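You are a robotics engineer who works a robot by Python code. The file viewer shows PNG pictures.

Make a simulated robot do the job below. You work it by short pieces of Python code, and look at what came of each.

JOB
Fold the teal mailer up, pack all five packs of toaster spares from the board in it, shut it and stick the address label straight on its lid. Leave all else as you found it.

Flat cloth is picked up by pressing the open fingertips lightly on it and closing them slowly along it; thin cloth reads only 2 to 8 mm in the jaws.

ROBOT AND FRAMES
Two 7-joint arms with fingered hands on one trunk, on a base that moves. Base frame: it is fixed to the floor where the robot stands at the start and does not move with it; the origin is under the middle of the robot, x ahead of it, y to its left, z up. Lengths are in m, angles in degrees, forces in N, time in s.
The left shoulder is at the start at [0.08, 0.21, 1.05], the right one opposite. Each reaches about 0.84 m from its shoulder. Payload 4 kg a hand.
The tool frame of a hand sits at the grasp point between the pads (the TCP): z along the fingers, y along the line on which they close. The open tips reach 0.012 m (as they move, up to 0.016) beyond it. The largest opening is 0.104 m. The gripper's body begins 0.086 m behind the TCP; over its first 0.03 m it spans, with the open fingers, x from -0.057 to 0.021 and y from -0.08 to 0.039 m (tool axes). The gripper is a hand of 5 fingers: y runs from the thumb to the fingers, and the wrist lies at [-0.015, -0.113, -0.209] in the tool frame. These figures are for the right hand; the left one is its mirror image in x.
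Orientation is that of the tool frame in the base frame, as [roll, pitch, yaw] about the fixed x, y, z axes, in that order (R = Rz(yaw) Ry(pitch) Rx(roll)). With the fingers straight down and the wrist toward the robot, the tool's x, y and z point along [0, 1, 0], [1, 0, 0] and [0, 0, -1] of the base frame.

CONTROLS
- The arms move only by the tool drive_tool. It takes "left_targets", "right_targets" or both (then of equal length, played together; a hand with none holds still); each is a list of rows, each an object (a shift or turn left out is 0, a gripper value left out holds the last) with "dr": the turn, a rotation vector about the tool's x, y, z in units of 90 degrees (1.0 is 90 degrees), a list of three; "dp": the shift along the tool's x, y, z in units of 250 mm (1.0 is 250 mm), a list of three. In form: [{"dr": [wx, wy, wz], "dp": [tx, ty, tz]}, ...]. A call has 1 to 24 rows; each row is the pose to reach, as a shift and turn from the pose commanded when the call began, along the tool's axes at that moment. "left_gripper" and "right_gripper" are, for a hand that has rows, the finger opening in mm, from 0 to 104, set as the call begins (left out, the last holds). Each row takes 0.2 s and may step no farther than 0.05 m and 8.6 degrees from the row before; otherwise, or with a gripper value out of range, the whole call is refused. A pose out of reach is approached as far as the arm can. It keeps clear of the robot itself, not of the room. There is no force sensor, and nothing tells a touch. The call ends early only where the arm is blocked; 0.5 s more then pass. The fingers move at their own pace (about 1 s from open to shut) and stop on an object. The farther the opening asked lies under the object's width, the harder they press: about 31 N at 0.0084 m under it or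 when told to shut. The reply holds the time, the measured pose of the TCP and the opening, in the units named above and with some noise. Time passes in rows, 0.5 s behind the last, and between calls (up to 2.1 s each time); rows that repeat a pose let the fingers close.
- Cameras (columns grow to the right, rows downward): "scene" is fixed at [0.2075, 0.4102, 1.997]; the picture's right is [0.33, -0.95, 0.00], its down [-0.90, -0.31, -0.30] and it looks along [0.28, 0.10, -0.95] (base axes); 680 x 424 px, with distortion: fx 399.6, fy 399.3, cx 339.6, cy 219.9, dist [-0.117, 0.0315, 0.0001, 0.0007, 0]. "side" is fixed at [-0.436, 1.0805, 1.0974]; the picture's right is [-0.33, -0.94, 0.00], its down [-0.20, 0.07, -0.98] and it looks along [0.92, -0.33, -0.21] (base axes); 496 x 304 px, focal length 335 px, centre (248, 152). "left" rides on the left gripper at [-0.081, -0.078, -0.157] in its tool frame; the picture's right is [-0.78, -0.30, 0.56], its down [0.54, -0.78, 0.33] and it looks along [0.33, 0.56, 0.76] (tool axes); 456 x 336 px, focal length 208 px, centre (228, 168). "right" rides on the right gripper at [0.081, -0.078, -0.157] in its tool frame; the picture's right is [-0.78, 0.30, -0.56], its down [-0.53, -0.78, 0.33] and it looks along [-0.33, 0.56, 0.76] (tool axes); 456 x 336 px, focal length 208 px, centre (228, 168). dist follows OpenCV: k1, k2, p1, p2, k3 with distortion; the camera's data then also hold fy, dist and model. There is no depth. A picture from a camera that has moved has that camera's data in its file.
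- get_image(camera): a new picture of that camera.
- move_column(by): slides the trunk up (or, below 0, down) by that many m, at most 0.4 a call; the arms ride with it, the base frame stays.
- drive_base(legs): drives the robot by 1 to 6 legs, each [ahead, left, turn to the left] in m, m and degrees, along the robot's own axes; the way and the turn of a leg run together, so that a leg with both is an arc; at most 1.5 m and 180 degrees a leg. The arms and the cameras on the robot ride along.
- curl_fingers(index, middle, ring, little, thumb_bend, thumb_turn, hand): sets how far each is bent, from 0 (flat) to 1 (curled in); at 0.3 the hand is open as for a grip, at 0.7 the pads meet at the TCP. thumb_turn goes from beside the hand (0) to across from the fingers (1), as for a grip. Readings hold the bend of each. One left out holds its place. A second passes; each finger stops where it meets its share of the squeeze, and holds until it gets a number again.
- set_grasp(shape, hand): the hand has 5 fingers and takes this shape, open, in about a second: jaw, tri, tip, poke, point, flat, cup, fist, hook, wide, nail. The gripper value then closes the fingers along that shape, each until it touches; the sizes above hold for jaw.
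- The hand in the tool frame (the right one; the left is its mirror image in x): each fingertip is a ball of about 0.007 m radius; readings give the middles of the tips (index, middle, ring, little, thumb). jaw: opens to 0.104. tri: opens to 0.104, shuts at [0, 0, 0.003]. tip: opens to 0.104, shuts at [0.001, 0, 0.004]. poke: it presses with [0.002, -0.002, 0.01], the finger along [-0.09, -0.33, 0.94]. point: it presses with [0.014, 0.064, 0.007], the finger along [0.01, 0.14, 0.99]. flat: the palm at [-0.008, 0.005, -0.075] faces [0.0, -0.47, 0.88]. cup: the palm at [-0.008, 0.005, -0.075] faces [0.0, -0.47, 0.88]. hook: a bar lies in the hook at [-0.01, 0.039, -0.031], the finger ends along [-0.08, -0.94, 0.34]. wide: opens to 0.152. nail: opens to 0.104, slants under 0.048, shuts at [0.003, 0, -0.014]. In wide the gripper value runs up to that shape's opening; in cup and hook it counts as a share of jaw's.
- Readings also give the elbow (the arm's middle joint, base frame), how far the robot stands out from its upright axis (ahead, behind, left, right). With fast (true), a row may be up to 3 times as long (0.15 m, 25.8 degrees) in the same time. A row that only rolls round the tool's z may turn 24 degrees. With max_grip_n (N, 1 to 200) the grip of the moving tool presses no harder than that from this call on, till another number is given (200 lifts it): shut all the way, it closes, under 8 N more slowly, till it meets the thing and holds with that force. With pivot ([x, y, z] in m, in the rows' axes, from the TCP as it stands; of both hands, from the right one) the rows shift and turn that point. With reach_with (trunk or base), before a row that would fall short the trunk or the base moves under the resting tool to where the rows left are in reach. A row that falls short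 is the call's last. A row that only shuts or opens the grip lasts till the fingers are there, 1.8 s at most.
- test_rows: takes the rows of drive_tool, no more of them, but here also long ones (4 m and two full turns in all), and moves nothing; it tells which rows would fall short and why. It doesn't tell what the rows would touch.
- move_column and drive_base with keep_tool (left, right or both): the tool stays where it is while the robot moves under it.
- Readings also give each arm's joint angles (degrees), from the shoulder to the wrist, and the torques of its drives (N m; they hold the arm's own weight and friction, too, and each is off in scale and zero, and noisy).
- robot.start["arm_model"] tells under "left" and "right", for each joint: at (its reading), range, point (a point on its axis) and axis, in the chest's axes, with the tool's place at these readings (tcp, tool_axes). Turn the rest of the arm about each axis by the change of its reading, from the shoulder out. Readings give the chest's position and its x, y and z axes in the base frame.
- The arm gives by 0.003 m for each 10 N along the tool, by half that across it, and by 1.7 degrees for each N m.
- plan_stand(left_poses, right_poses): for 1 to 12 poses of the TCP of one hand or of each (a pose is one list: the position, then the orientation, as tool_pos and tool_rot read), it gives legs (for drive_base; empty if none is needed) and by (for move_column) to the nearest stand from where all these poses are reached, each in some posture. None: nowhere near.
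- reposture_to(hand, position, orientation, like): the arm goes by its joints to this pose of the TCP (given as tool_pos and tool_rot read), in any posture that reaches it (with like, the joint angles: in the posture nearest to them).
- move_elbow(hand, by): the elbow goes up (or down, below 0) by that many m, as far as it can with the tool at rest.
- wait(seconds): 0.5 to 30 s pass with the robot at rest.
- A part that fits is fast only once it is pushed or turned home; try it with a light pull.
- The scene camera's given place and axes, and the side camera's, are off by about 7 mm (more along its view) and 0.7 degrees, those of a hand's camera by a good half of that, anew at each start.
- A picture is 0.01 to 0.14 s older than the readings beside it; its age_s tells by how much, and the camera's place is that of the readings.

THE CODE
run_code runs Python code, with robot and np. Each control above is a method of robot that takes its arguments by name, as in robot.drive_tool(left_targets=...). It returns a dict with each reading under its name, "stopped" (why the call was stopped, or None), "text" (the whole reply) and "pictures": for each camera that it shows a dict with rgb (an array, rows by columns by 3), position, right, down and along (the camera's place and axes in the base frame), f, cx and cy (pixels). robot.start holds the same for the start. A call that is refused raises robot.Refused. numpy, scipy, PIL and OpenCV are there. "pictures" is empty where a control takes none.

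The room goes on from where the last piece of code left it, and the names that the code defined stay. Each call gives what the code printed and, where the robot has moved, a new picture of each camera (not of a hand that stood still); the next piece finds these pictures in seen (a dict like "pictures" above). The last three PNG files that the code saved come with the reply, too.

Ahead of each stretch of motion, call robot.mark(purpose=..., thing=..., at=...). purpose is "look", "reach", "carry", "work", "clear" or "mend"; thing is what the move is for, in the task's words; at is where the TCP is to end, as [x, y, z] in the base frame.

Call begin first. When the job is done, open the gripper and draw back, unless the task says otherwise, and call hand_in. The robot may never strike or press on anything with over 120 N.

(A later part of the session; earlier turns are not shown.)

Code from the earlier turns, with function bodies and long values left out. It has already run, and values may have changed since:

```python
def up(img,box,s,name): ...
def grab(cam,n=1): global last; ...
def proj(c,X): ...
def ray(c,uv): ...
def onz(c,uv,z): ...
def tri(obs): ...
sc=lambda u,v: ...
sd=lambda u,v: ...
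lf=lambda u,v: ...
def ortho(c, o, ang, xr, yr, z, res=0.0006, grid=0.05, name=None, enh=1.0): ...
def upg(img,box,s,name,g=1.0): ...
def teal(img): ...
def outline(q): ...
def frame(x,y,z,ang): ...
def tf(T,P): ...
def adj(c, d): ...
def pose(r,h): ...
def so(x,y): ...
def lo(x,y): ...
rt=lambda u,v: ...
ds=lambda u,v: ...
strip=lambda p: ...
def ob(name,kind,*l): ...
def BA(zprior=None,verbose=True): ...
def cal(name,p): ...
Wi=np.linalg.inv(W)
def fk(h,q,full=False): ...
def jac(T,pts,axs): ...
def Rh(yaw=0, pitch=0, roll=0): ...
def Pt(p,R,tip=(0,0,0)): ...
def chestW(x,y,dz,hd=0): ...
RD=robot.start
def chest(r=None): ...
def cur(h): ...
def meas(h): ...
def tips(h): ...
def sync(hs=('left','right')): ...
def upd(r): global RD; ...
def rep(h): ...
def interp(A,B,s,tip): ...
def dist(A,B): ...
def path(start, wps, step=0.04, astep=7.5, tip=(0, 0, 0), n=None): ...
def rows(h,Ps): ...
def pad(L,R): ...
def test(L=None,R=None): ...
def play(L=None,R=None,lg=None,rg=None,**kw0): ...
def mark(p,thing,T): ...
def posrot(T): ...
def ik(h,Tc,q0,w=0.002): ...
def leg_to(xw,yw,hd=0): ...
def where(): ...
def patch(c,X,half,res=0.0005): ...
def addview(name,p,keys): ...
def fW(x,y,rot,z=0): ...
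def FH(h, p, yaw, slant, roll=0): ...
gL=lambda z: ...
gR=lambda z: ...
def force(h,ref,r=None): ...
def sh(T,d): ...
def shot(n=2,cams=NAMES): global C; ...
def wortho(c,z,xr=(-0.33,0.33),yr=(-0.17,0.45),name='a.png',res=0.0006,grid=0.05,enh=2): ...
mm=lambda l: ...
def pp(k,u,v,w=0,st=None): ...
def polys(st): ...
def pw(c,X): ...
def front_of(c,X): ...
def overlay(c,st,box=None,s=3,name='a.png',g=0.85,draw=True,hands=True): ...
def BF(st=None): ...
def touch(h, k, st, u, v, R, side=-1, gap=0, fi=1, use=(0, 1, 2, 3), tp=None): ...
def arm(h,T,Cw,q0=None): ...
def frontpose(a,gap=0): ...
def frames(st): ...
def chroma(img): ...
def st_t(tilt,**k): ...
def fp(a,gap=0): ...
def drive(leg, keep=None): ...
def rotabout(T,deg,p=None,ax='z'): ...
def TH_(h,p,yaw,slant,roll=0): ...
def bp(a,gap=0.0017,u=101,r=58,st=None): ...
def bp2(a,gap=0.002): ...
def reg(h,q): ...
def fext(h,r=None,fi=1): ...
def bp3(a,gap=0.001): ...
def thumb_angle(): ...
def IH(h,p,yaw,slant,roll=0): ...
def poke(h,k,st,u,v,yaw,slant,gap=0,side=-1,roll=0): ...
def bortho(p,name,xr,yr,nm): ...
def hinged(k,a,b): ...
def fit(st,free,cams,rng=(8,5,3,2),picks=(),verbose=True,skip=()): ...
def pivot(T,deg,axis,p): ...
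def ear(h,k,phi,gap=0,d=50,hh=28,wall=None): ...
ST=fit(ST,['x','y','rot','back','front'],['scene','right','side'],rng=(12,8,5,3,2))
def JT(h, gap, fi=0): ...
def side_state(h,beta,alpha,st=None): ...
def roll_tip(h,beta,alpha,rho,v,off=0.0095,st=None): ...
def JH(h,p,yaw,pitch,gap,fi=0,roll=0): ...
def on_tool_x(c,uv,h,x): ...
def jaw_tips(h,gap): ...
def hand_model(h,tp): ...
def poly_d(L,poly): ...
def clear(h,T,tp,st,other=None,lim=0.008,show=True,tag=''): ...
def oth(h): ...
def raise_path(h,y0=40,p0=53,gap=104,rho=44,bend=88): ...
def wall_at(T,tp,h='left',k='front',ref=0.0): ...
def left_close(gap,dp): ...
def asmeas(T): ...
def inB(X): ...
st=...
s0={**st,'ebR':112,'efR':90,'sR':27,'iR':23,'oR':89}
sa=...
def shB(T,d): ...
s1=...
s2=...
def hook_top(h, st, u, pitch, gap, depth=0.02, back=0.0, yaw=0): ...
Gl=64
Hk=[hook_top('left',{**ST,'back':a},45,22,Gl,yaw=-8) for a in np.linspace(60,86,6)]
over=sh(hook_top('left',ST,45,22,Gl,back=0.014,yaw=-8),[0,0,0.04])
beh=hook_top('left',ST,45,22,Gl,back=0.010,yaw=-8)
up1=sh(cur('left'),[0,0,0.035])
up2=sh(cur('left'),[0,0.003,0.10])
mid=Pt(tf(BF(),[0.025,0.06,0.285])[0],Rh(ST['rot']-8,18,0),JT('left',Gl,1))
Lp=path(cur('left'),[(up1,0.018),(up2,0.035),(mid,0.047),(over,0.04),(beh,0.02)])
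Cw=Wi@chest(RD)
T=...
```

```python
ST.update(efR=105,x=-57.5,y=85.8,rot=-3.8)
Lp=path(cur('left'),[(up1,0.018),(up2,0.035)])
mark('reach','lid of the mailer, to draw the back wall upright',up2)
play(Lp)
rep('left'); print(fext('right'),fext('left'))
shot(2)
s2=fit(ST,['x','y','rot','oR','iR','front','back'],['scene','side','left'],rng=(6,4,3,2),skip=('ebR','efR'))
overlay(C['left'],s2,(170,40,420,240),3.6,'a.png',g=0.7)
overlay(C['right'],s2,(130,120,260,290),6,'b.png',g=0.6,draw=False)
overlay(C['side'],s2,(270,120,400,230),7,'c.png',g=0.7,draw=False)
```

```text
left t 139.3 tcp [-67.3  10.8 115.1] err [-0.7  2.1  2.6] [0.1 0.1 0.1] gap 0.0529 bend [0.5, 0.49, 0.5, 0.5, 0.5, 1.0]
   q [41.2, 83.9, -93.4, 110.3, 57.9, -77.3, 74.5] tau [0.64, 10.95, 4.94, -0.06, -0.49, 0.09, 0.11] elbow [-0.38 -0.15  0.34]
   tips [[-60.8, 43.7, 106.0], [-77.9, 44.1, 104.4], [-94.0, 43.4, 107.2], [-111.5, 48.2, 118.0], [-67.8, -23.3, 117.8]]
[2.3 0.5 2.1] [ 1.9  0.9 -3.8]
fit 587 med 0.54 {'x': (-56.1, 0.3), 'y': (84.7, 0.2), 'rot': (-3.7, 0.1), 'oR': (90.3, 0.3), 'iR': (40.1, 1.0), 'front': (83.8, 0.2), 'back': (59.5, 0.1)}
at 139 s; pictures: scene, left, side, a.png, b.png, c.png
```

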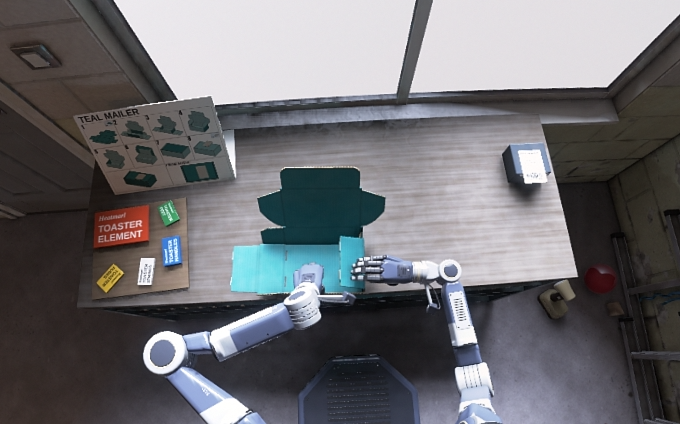

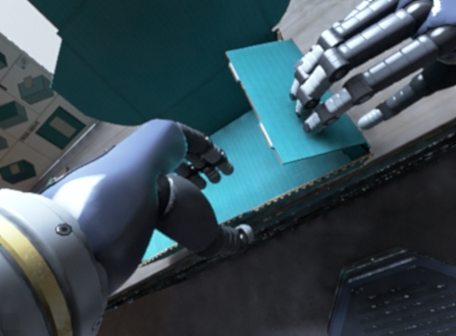

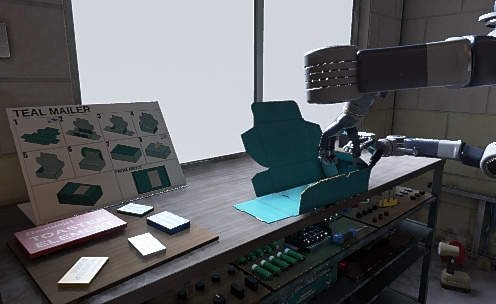

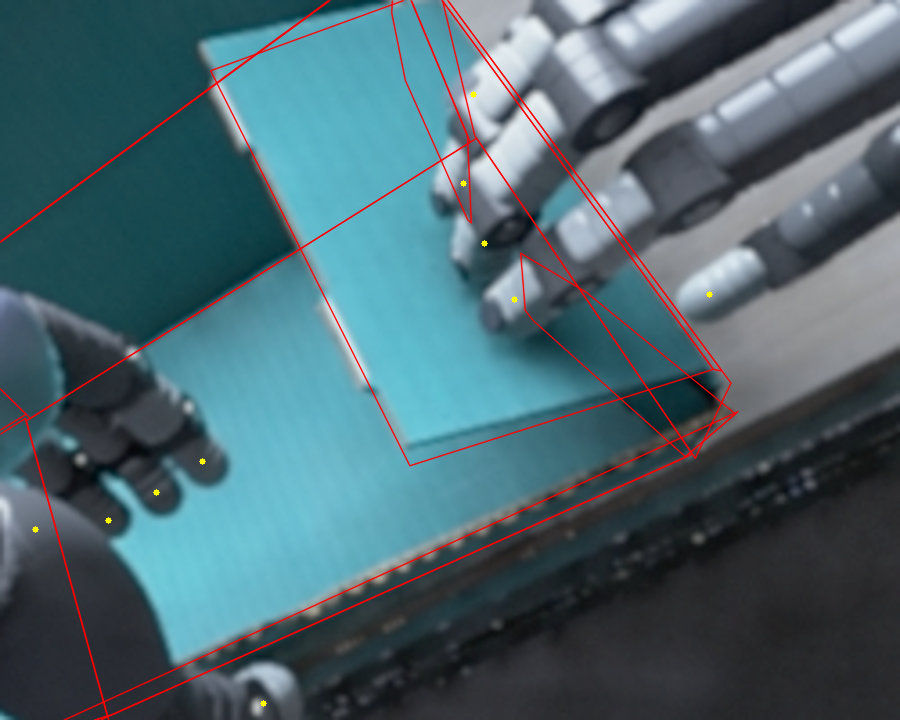

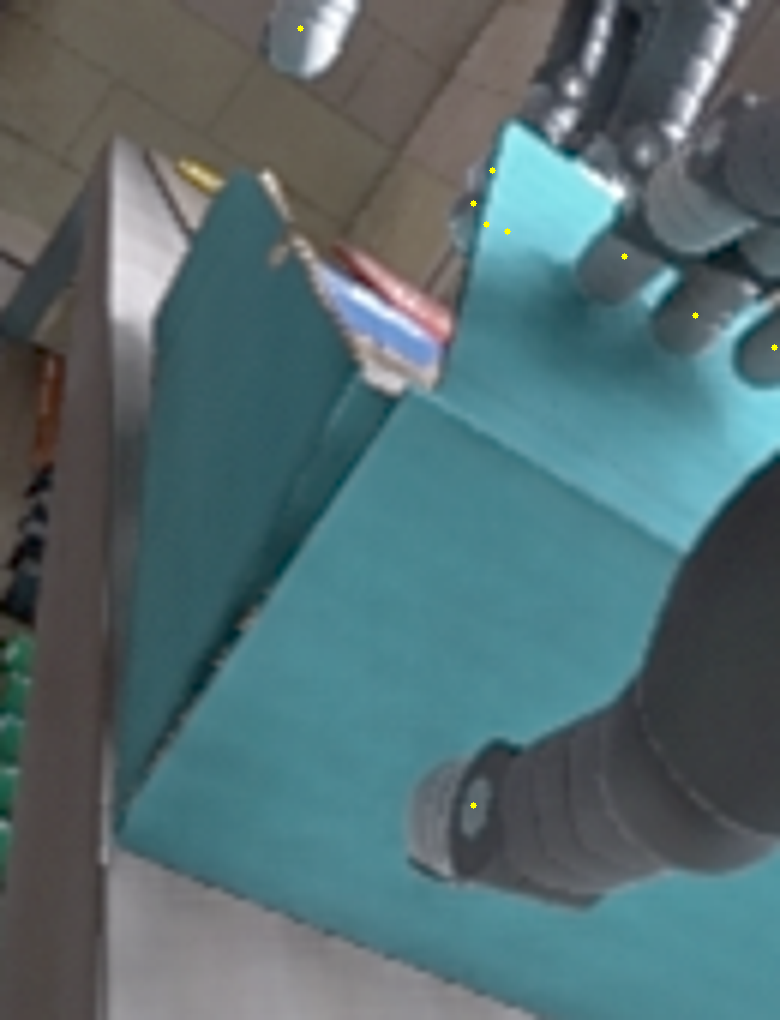

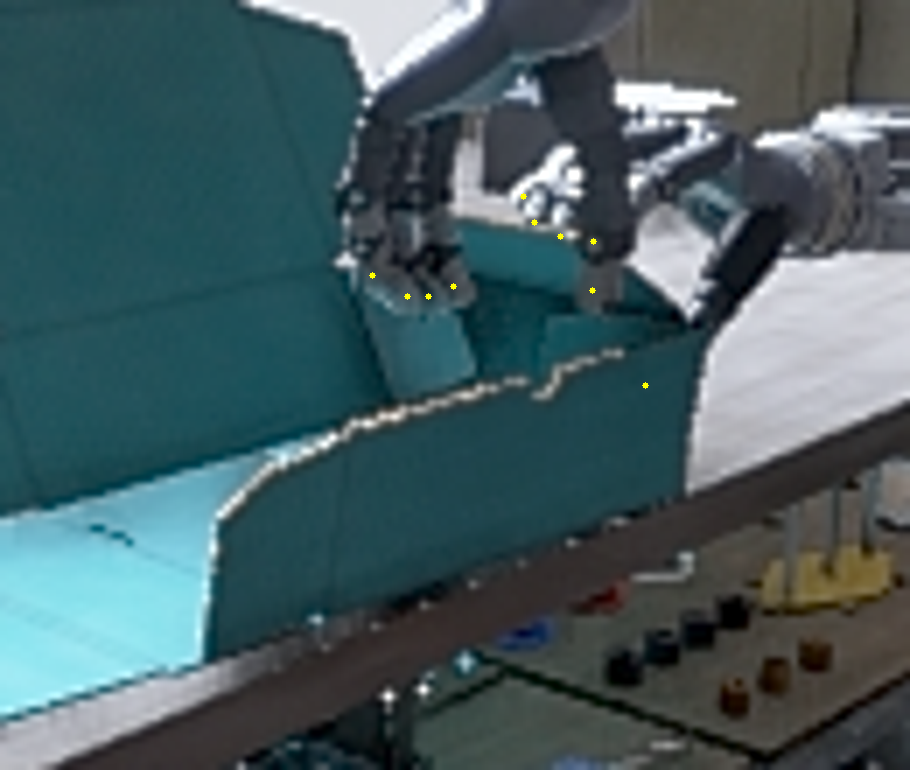

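```python
Gl=90; kw=dict(depth=0.027,yaw=4)
Ab=np.linspace(60,85,7)
Hk=[hook_top('left',{**ST,'back':a},48,10,Gl,**kw) for a in Ab]
over=sh(hook_top('left',ST,48,10,Gl,back=0.016,**kw),[0,0,0.048]); beh=hook_top('left',ST,48,10,Gl,back=0.010,**kw)
mid=Pt(tf(BF(),[0.03,0.11,0.29])[0],Rh(ST['rot']+2,8,0),JT('left',Gl,1))
Lp=path(cur('left'),[(mid,0.047),(over,0.04),(beh,0.022)])
for i,T in enumerate(Lp): clear('left',T,jaw_tips('left',Gl),ST,oth('left'),lim=0.015,tag=str(i))
for T,a in zip(Hk,Ab): clear('left',T,jaw_tips('left',Gl),{**ST,'back':a},oth('left'),lim=0.02,tag=str(a))
test(Lp+Hk)
```

```text
0 
1 
2 
3 
4 
5 
6 
7 tuck:13(m3)
8 
9 
10 tuck:10(l2)
60.0 tuck:0(l2)
64.16666666666667 tuck:0(l2)
68.33333333333333 tuck:0(l2)
72.5 tuck:0(l2)
76.66666666666667 tuck:0(l2)
80.83333333333334 tuck:0(l2)
85.0 tuck:0(l2)
every row is in reach
left fingertips at the last pose, as now bent (base frame): [[0.525, 0.521, 1.029], [0.518, 0.537, 1.029], [0.511, 0.551, 1.033], [0.505, 0.566, 1.045], [0.461, 0.5, 1.018]]
at 139 s; pictures: scene, side
```

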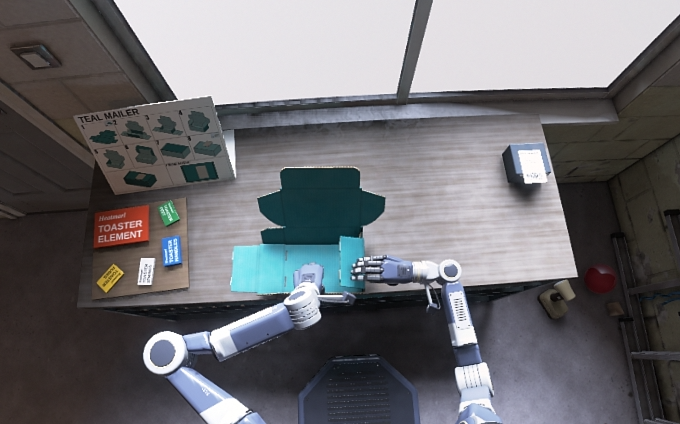

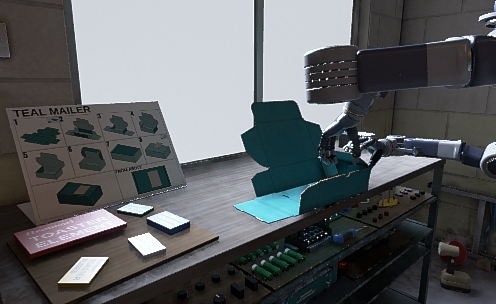

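```python
mid=Pt(tf(BF(),[0.03,0.11,0.305])[0],Rh(ST['rot']+2,8,0),JT('left',Gl,1))
Lp=path(cur('left'),[(mid,0.047),(sh(over,[0,0.004,0.004]),0.04),(beh,0.018)])
mark('work','back wall of the mailer: draw it upright by the lid',Hk[-1])
ok=play(Lp+Hk,lg=Gl)
rep('left'); print(fext('right'),fext('left'))
shot(2)
s2=fit({**ST,'back':84,'lid':2,'ebR':95},['x','y','rot','oR','iR','front','back','lid'],['scene','side'],rng=(8,6,4,3,2),skip=('ebR','efR'))
overlay(C['left'],s2,(0,0,456,336),2,'a.png',g=0.7)
overlay(C['right'],s2,(100,80,456,336),2.6,'b.png',g=0.6,draw=False)
overlay(C['side'],s2,(220,60,420,230),4.6,'c.png',g=0.7)
```

```text
left t 143.6 tcp [ 11.9 147.2 265.6] err [ 2.6  0.5 -2.2] [0.2 0.2 0. ] gap 0.0893 bend [0.35, 0.36, 0.36, 0.35, 0.37, 0.98]
   q [19.4, 100.8, -84.1, 86.4, 56.1, -79.6, 70.8] tau [-0.36, 11.74, 4.49, -1.68, -0.46, 0.29, 0.17] elbow [-0.29 -0.09  0.42]
   tips [[17.7, 199.2, 271.0], [0.5, 199.1, 271.2], [-15.3, 198.6, 274.9], [-31.8, 196.1, 292.0], [11.7, 95.8, 253.6]]
[ 3.9 -0.8  1.1] [0.  0.8 0. ]
fit 403 med 0.43 {'x': (-57.0, 0.4), 'y': (86.9, 0.5), 'rot': (-3.1, 0.1), 'oR': (88.0, 0.4), 'iR': (35.8, 0.8), 'front': (68.7, 0.6), 'back': (83.2, 0.7), 'lid': (4.6, 1.0)}
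at 144 s; pictures: scene, left, side, a.png, b.png, c.png
```

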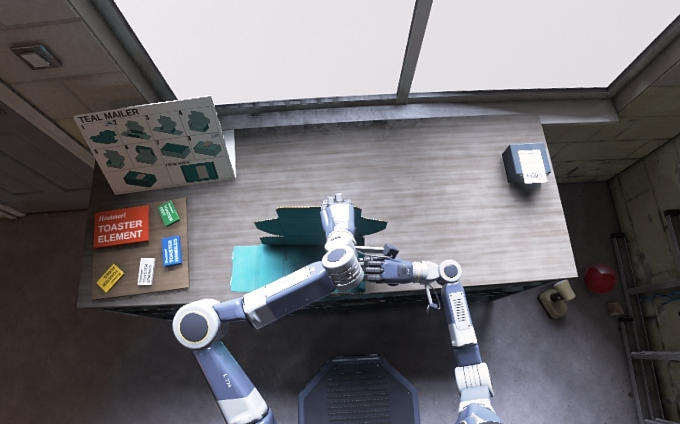

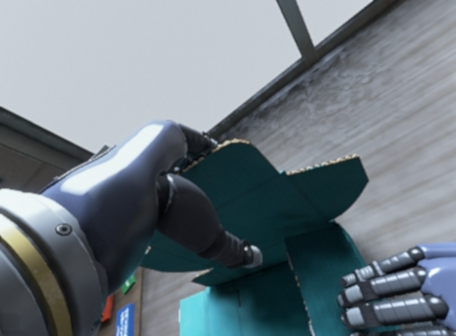

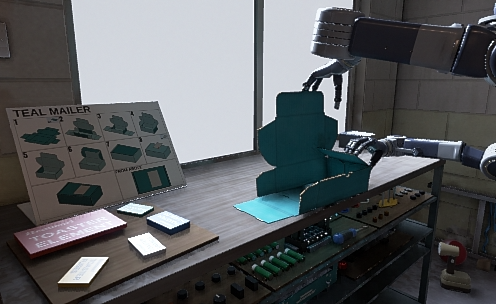

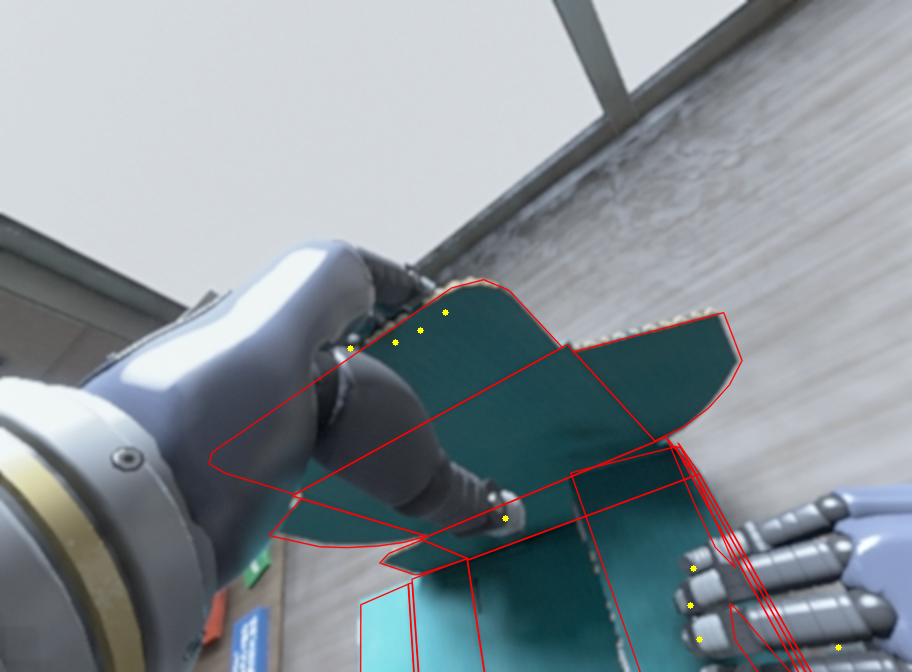

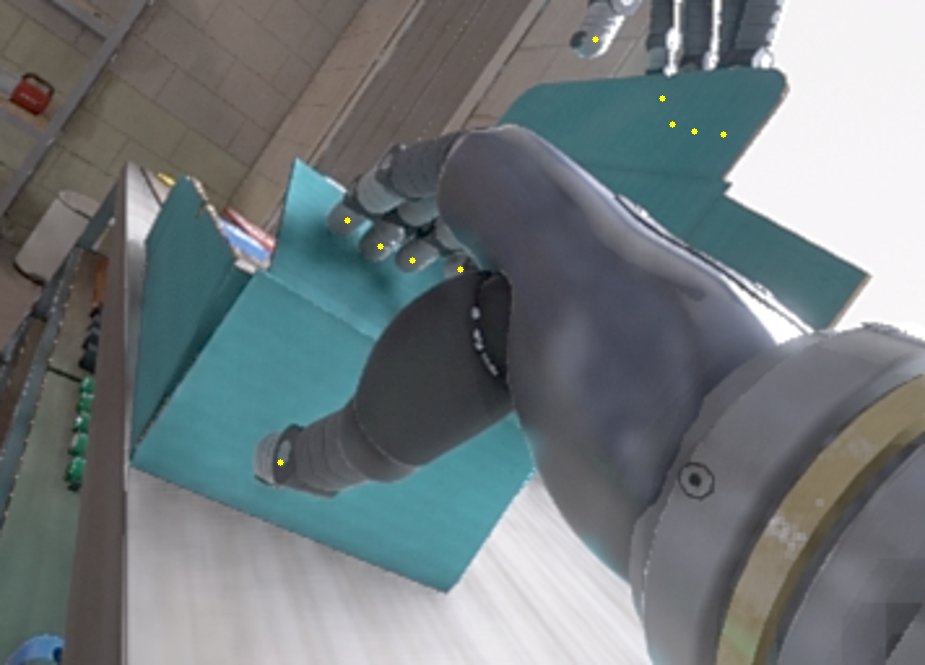

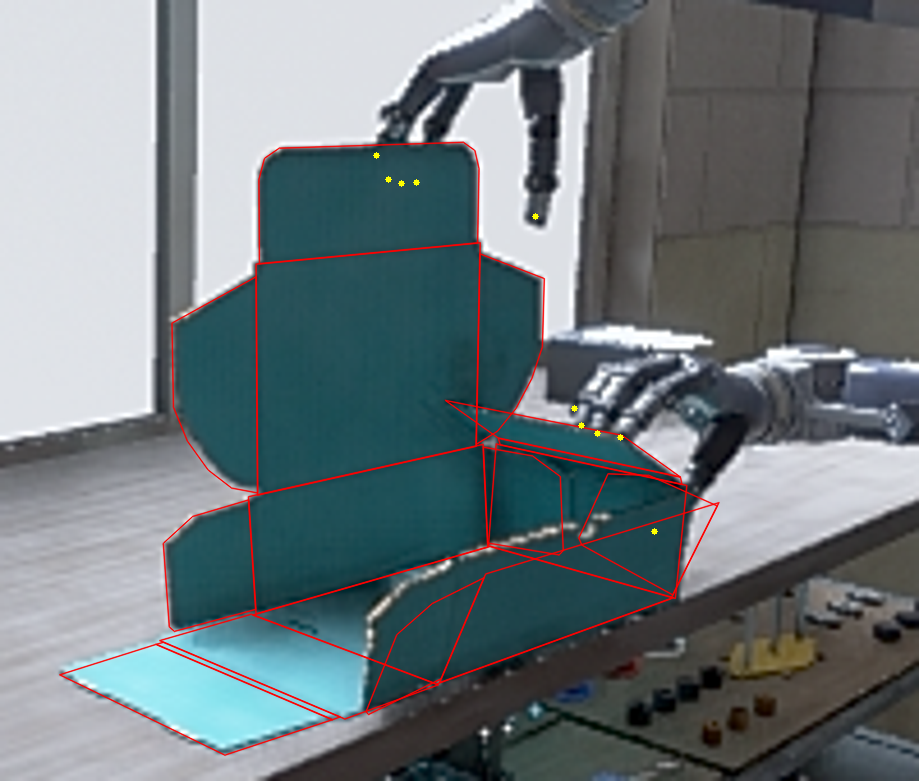

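```python
s2=fit({**s2,'front':84,'efR':97},['x','y','rot','back','lid','iR'],['scene','side'],rng=(3,2),skip=('ebR','efR','front','efL'))
ST.update(s2); ST.update(oR=90.5,front=84)
print(inB(tips('right')).tolist())
G=80
Al=np.linspace(66,112,7)
v0=inB(tips('right'))[0,1]
Rl=[JH('right',roll_tip('right',90.5,a,np.interp(a,[60,112],[41,45]),v0+np.interp(a,[60,112],[0,3]),0.0105),90,np.interp(a,[60,112],[54,34]),G) for a in Al]
for T,a in zip(Rl,Al):
    print(round(a),inB(tf(T,jaw_tips('right',G)[[0,4]])).tolist(),end=' ')
    clear('right',T,jaw_tips('right',G),side_state('right',90,a),oth('right'),lim=0.012)
L2=shB(cur('left'),[0,-16,1]); Lp=path(cur('left'),[L2],n=2)
test(Lp+[L2]*6,[cur('right')]+Rl)
```

```text
fit 351 med 0.41 {'x': (-56.9, 0.3), 'y': (87.0, 0.4), 'rot': (-3.0, 0.1), 'back': (83.4, 0.7), 'lid': (4.3, 0.9), 'iR': (35.9, 0.6)}
[[88.3, -50.5, 111.4], [89.6, -32.0, 110.6], [92.9, -17.3, 113.3], [104.1, -2.6, 121.3], [144.9, -46.3, 35.2]]
66 [[84.9, -50.2, 109.8], [143.9, -44.2, 36.6]]  oR:11(t3) iR:-1(i3)
74 [[80.8, -49.7, 104.9], [143.5, -43.7, 34.9]]  oR:11(t3) iR:-1(i3)
81 [[77.3, -49.3, 99.5], [143.6, -43.3, 32.8]]  oR:11(t3) iR:-1(i3)
89 [[74.6, -48.8, 93.6], [144.2, -42.8, 30.4]]  oR:11(t3) iR:-1(m3)
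97 [[72.7, -48.4, 87.3], [145.5, -42.4, 27.8]]  iR:-1(m3)
104 [[71.6, -47.9, 80.8], [147.3, -41.9, 25.1]]  iR:-1(m3)
112 [[71.4, -47.5, 74.1], [149.9, -41.5, 22.3]]  iR:-1(m3)
every row is in reach
left fingertips at the last pose, as now bent (base frame): [[0.526, 0.523, 1.033], [0.52, 0.538, 1.033], [0.513, 0.553, 1.037], [0.505, 0.567, 1.054], [0.429, 0.487, 1.016]]
right fingertips at the last pose, as now bent (base frame): [[0.388, 0.47, 0.832], [0.405, 0.475, 0.832], [0.419, 0.479, 0.836], [0.437, 0.477, 0.847], [0.421, 0.397, 0.78]]
at 144 s; pictures: scene, side
```

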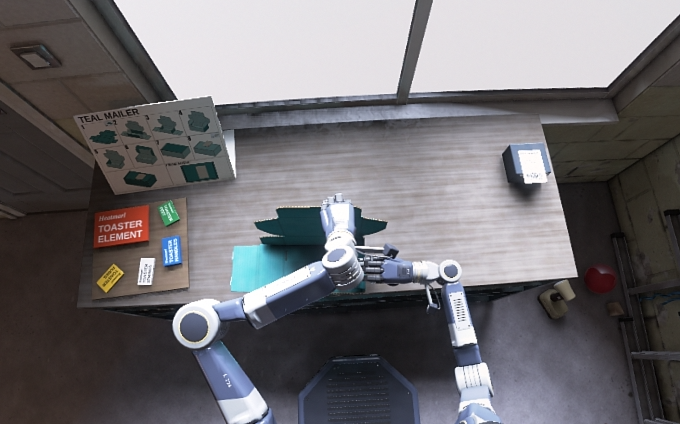

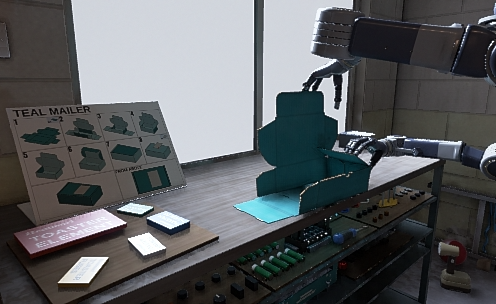

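```python
mark('work','right side wall of the mailer: roll the inner wall over the ears',Rl[-1])
ok=play(Lp+[L2]*6,[cur('right')]+Rl)
rep('right'); print(fext('right'),fext('left'))
shot(2)
s2=fit({**side_state('right',90,112),'back':86,'ebR':90,'efR':90},['x','y','rot','oR','iR','front','back','lid'],['scene','side'],rng=(4,3,2),skip=('ebR','efR'))
print(inB(tips('right')).tolist())
overlay(C['left'],s2,(200,136,456,336),3.6,'a.png',g=0.6,draw=False)
overlay(C['right'],s2,(100,60,400,336),3,'b.png',g=0.6,draw=False)
overlay(C['side'],s2,(220,60,420,230),4.6,'c.png',g=0.7)
```

```text
right t 145.7 tcp [52.9 40.9 51. ] err [-0.5  1.1 -0.1] [0.2 0.3 0.1] gap 0.0819 bend [0.38, 0.39, 0.4, 0.41, 0.39, 0.99]
   q [32.5, 35.5, -51.2, 71.4, 96.1, -75.2, -79.7] tau [-0.86, 7.06, 2.35, 5.99, 0.37, 0.3, -0.09] elbow [ 0.35 -0.24  0.12]
   tips [[10.4, 37.7, 75.2], [12.6, 53.2, 74.6], [15.7, 70.2, 77.6], [23.8, 84.9, 88.7], [90.7, 39.5, 22.0]]
[ 2.1 -0.2  2.2] [ 1.3  1.8 -2.2]
fit 386 med 0.47 {'x': (-61.3, 0.4), 'y': (86.7, 0.5), 'rot': (-3.4, 0.1), 'oR': (88.0, 0.5), 'iR': (63.5, 12.8), 'front': (84.9, 2.0), 'back': (85.4, 0.7), 'lid': (6.8, 0.9)}
[[69.8, -45.7, 75.2], [71.2, -30.1, 74.6], [73.4, -13.0, 77.6], [80.7, 2.0, 88.7], [149.9, -39.8, 22.0]]
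at 146 s; pictures: scene, right, left, side, a.png, b.png, c.png
```

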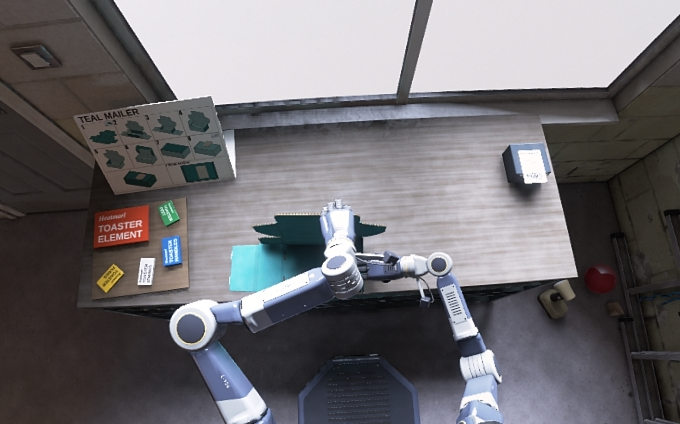

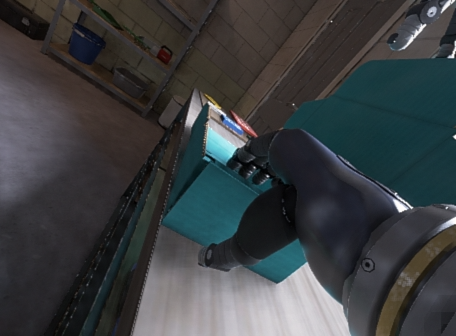

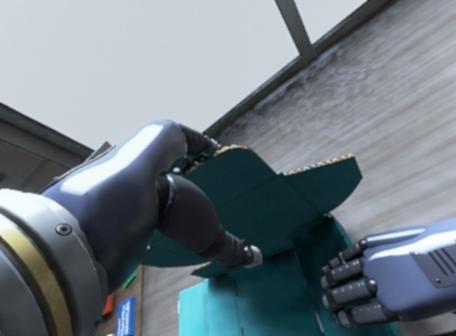

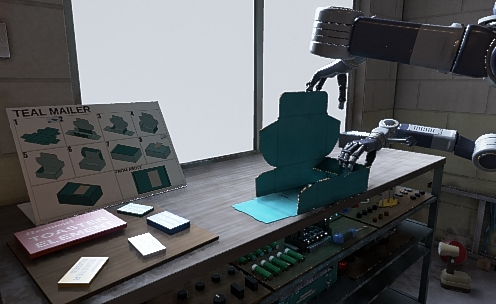

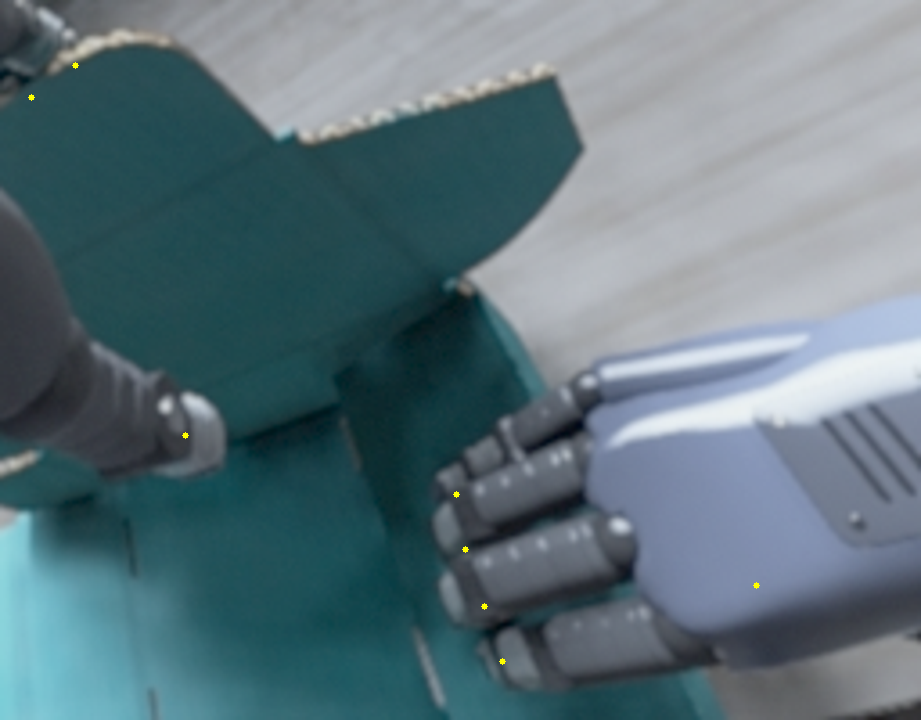

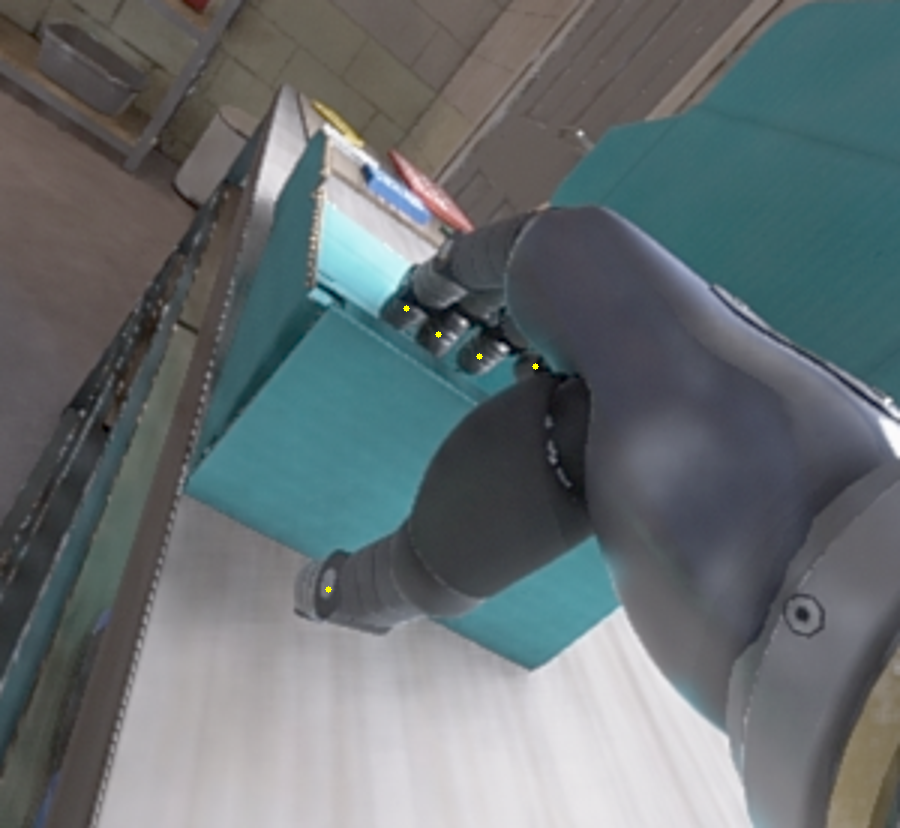

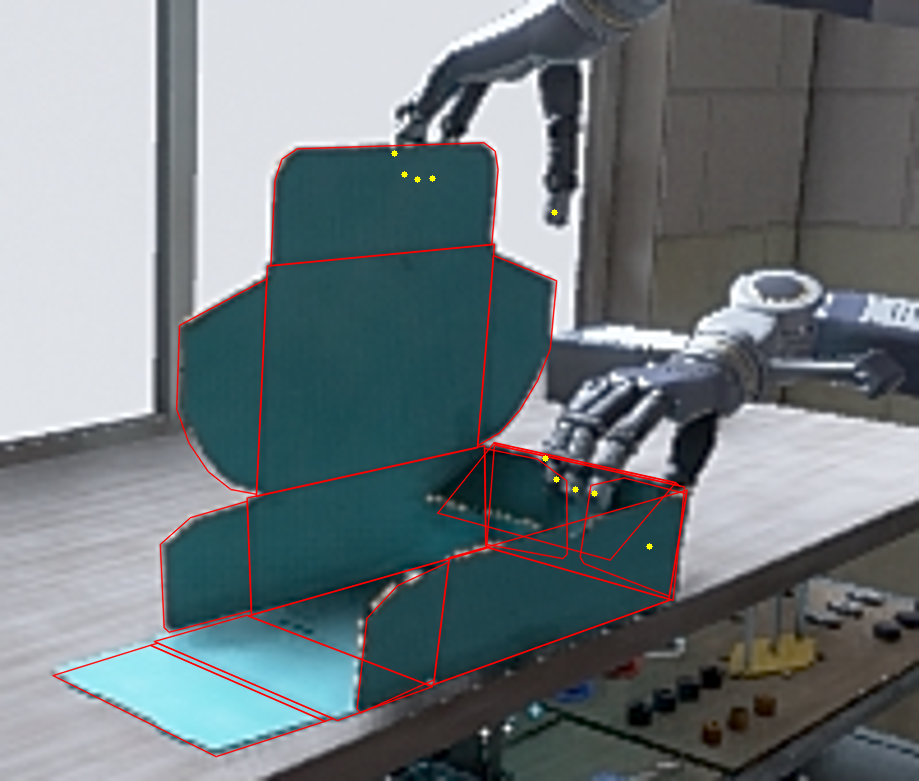

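```python
ST.update(s2); ST.update(x=-60.3,oR=90,sR=62,iR=50,front=84.3)
G=42; v0=inB(tips('right'))[0,1]
Al=np.linspace(120,143,4)
Rl=[JH('right',roll_tip('right',90,a,45,v0+1,np.interp(a,[112,150],[0.0105,0.0095])),90,np.interp(a,[112,143],[34,20]),g) for a,g in zip(Al,(56,44,G,G))]
for T,a,g in zip(Rl,Al,(56,44,G,G)):
    print(round(a),inB(tf(T,jaw_tips('right',g)[[0,4]])).tolist(),end=' ')
    clear('right',T,jaw_tips('right',g),side_state('right',90,a),oth('right'),lim=0.010)
mark('work','right side wall of the mailer: roll the inner wall down',Rl[-1])
ok=play(None,Rl,rg=G,max_grip_n=12)
rep('right'); print(fext('right'),fext('left'))
shot(2)
s2=fit({**side_state('right',90,143)},['x','y','rot','oR','front','back','lid'],['scene','side'],rng=(4,3,2),skip=('ebR','efR'))
print(inB(tips('right')).tolist())
overlay(C['left'],s2,(200,136,456,336),3.6,'a.png',g=0.5,draw=False)
overlay(C['right'],s2,(100,60,400,336),3,'b.png',g=0.6,draw=False)
overlay(C['side'],s2,(270,110,420,230),6,'c.png',g=0.6)
```

```text
120 [[73.4, -43.7, 67.7], [134.3, -37.7, 33.1]]  efR:5(t3) oR:2(t3) iR:-1(m3)
128 [[75.6, -43.7, 61.3], [127.7, -37.7, 35.9]]  efR:-2(t3) oR:-5(t3) iR:-1(m3)
135 [[78.6, -43.7, 55.4], [130.3, -37.7, 34.0]]  efR:1(t3) oR:-2(t3) iR:-1(m3)
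143 [[82.3, -43.7, 49.9], [135.3, -37.7, 31.7]]  efR:6(t3) oR:3(t3) iR:-1(m3)
right t 147.6 tcp [46.6 43.1 43.5] err [-0.6  0.6 -0.5] [ 0.2 -0.   0.3] gap 0.0594 bend [0.44, 0.44, 0.45, 0.47, 0.52, 1.0]
   q [30.1, 41.1, -57.0, 75.6, 85.1, -72.6, -66.7] tau [0.43, 7.04, 3.22, 6.26, 0.48, 0.07, -0.18] elbow [ 0.35 -0.22  0.14]
   tips [[6.6, 39.2, 54.0], [8.2, 56.5, 53.5], [10.6, 71.8, 57.4], [16.4, 86.4, 68.3], [71.8, 42.4, 30.6]]
[-1.3  2.1  0.2] [ 1.4  2.2 -2.9]
fit 426 med 0.43 {'x': (-57.5, 0.3), 'y': (85.3, 0.4), 'rot': (-3.0, 0.1), 'oR': (87.6, 0.5), 'front': (86.0, 1.2), 'back': (85.6, 0.6), 'lid': (5.2, 0.8)}
[[69.6, -43.4, 54.0], [70.2, -26.0, 53.5], [71.7, -10.6, 57.4], [76.6, 4.3, 68.3], [134.5, -36.3, 30.6]]
at 148 s; pictures: scene, right, side, a.png, b.png, c.png
```

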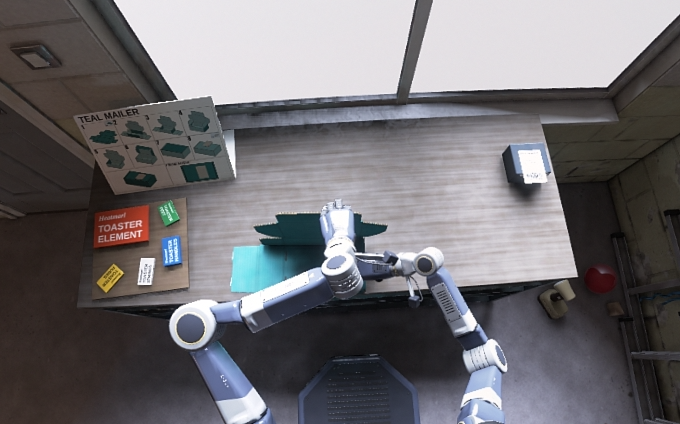

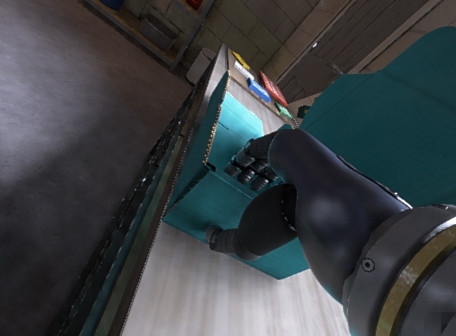

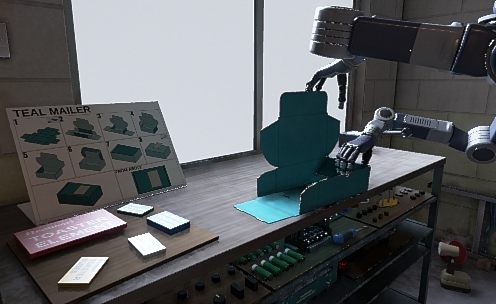

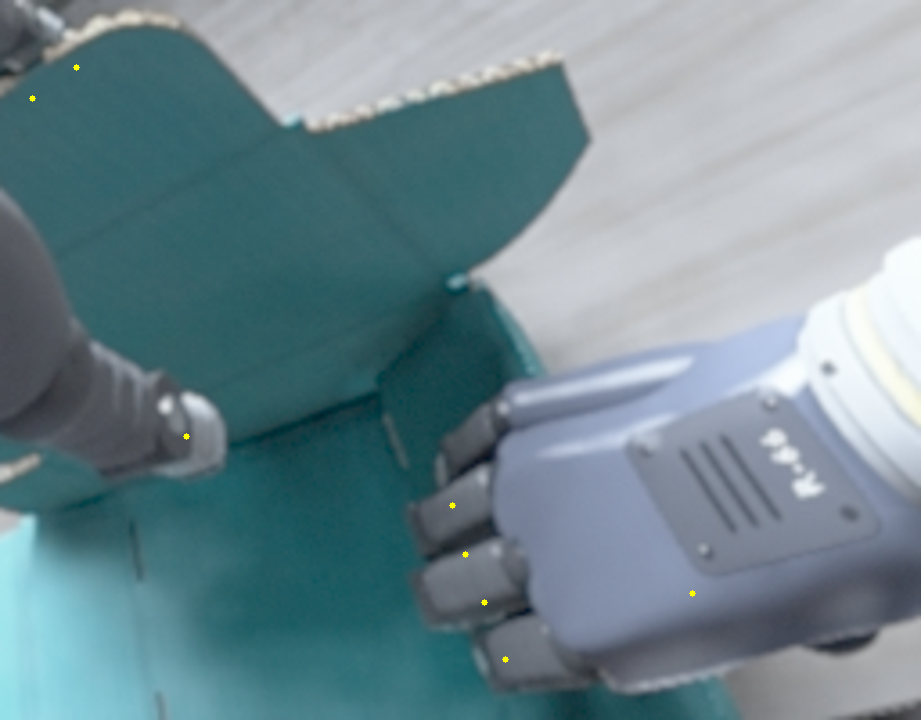

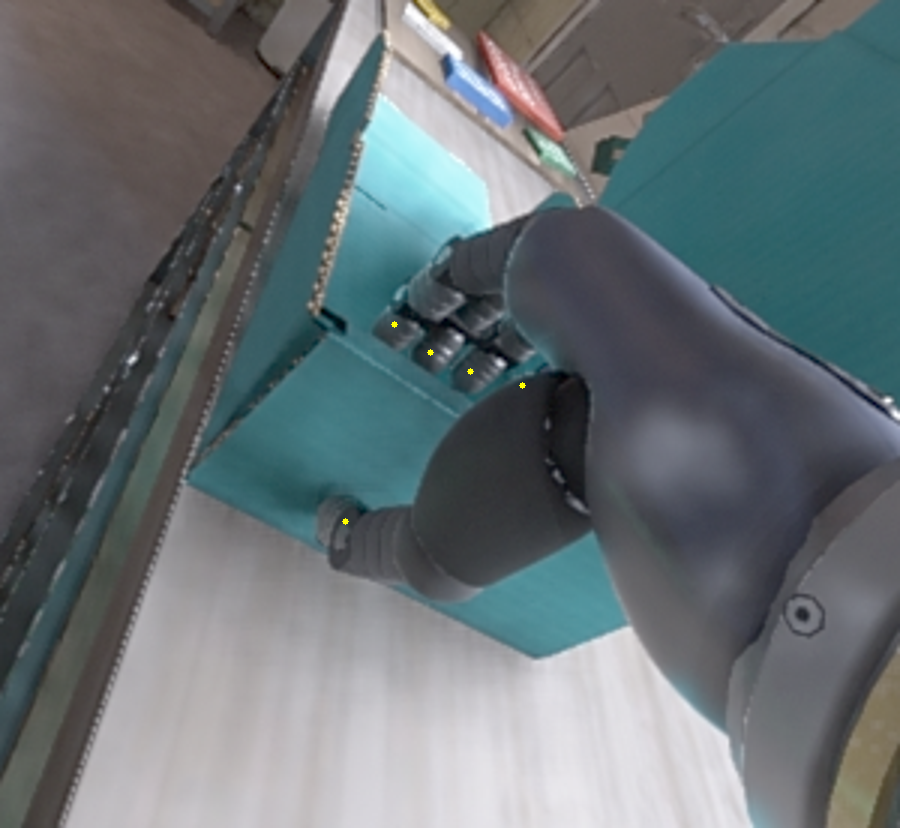

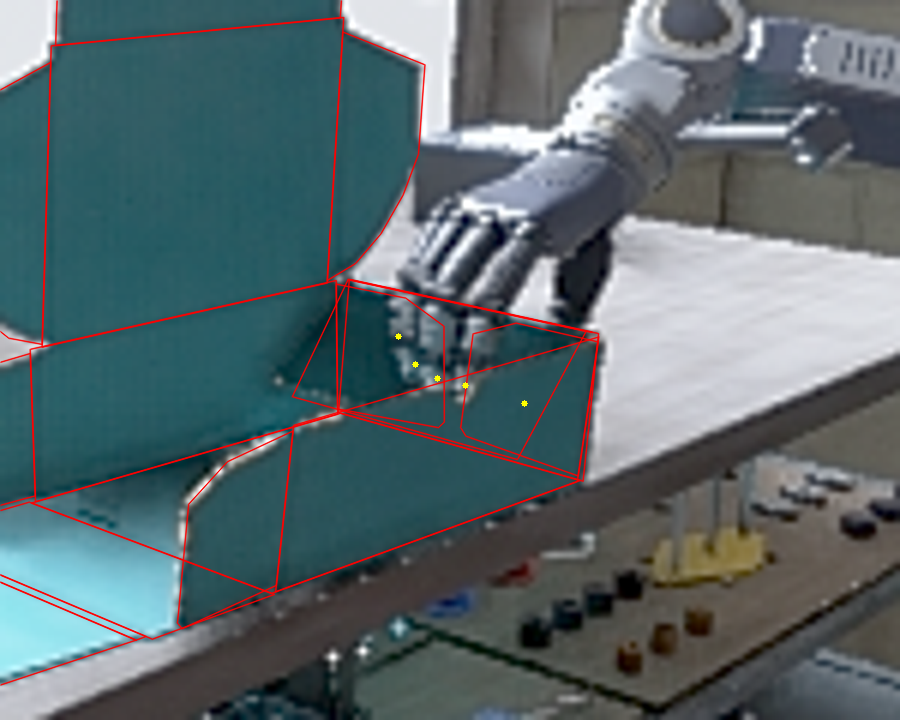

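```python
shot(2)
s2=fit({**side_state('right',90,140)},['x','y','rot','oR','front','back','lid'],['scene','side'],rng=(4,3,2),skip=('ebR','efR'))
overlay(C['left'],s2,(200,136,456,336),3.6,'a.png',g=0.5,draw=False)
overlay(C['right'],s2,(100,60,400,336),3,'b.png',g=0.6,draw=False)
overlay(C['side'],s2,(270,110,420,230),6,'c.png',g=0.6)
```

```text
fit 423 med 0.44 {'x': (-57.4, 0.3), 'y': (85.3, 0.4), 'rot': (-3.0, 0.1), 'oR': (87.7, 0.5), 'front': (86.5, 1.3), 'back': (85.5, 0.6), 'lid': (5.3, 0.8)}
at 148 s; pictures: a.png, b.png, c.png
```

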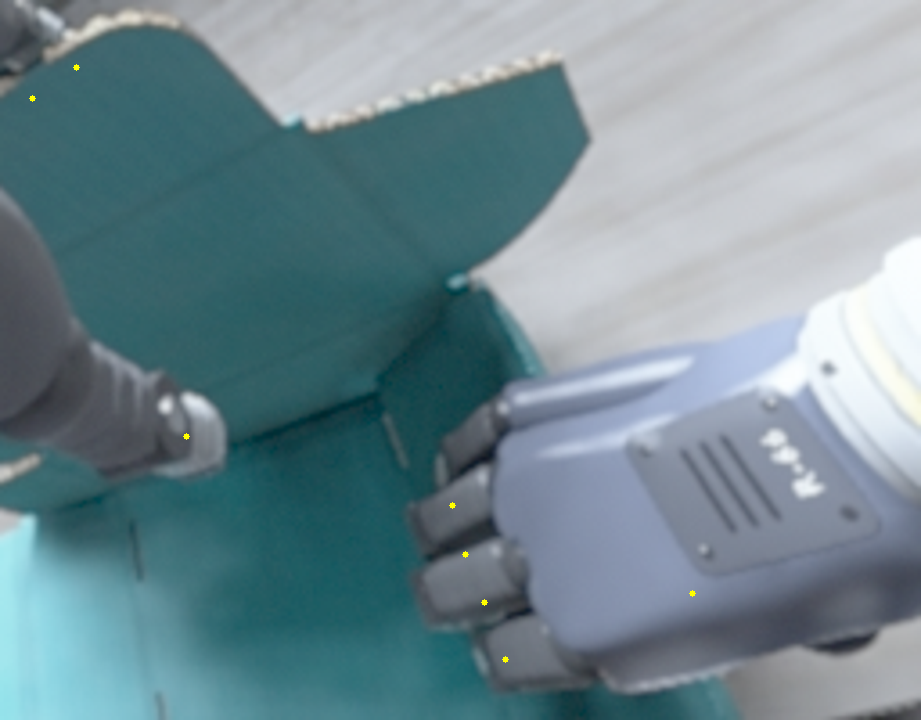

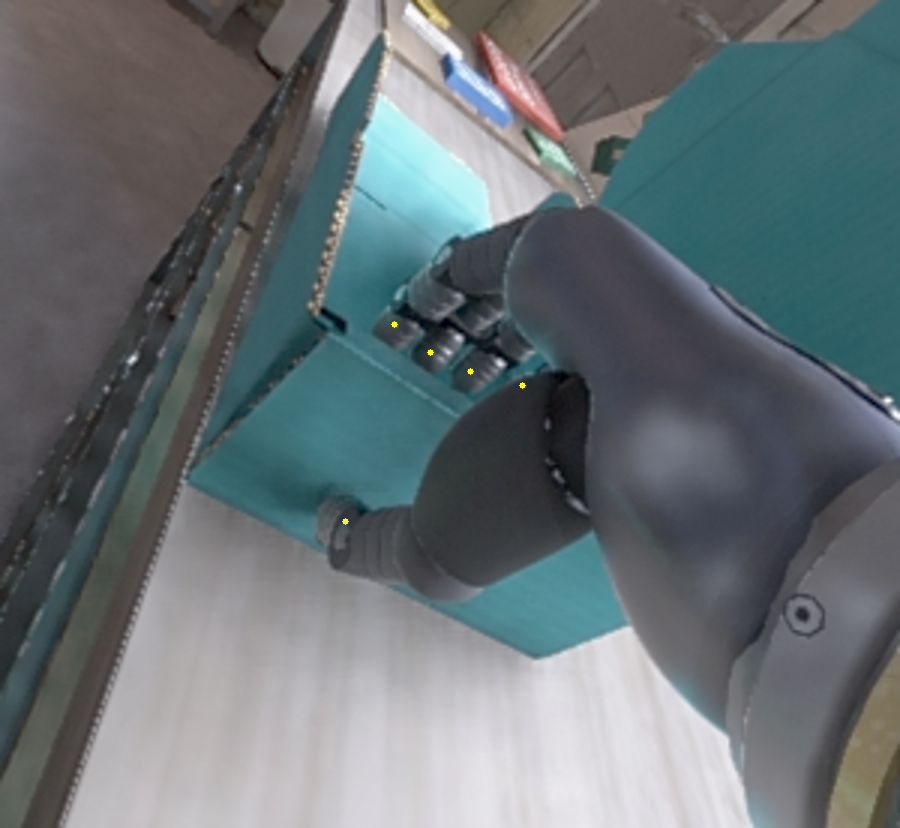

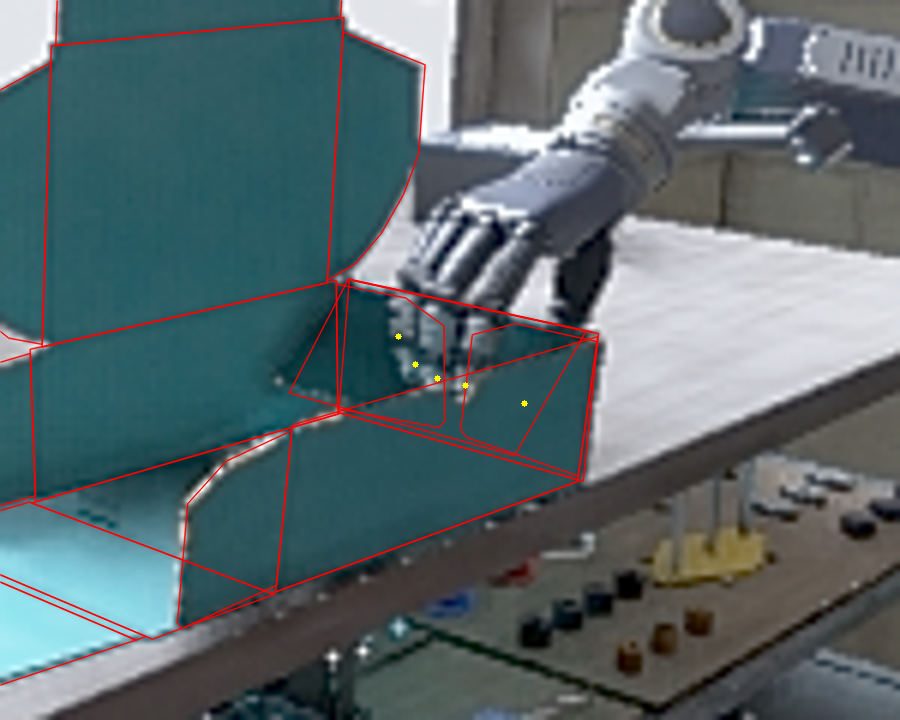

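```python
ST.update(s2); ST.update(x=-58.5,oR=89.5)
v0=inB(meas('right')[:3,3])[0,1]
Tf=Pt(tf(BF(),[0.1195,v0/1000,0.033])[0],Rh(ST['rot']+90,2,0))
Rl=path(cur('right'),[Tf],n=4)
mark('work','right side wall of the mailer: press its tabs home',Tf)
ok=play(None,Rl+[Tf],rg=0,max_grip_n=25)
rep('right'); print(fext('right'),fext('left'))
shot(2)
s2=fit({**side_state('right',90,175)},['x','y','rot','oR','front','back','lid'],['scene','side'],rng=(6,4,3,2),skip=('ebR','efR'))
print(inB(tips('right')).tolist())
overlay(C['left'],s2,(200,136,456,336),3.6,'a.png',g=0.5,draw=False)
overlay(C['right'],s2,(100,60,400,336),3,'b.png',g=0.6,draw=False)
overlay(C['side'],s2,(270,110,420,230),6,'c.png',g=0.6)
```

```text
right t 150.3 tcp [57.4 42.2 31.9] err [-1.5 -0.2 -1.1] [0.  0.  0.4] gap 0.033 bend [0.57, 0.56, 0.51, 0.58, 0.62, 1.0]
   q [25.8, 49.6, -63.6, 76.6, 74.4, -75.7, -52.8] tau [-1.02, 8.69, 3.79, 6.3, 0.7, 0.51, -0.12] elbow [ 0.36 -0.18  0.17]
   tips [[32.5, 37.0, 30.4], [32.4, 55.4, 29.3], [26.3, 71.1, 33.2], [32.5, 86.9, 45.1], [70.8, 40.2, 30.9]]
[ 1.2  1.7 -1.6] [ 1.   1.2 -2.2]
fit 396 med 0.51 {'x': (-59.0, 0.4), 'y': (84.9, 0.5), 'rot': (-2.8, 0.1), 'oR': (87.4, 0.5), 'front': (84.2, 1.5), 'back': (86.6, 0.7), 'lid': (4.6, 0.9)}
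[[93.4, -43.4, 30.4], [92.4, -25.0, 29.3], [85.4, -9.6, 33.2], [90.7, 6.5, 45.1], [131.5, -38.2, 30.9]]
at 150 s; pictures: scene, right, side, a.png, b.png, c.png
```

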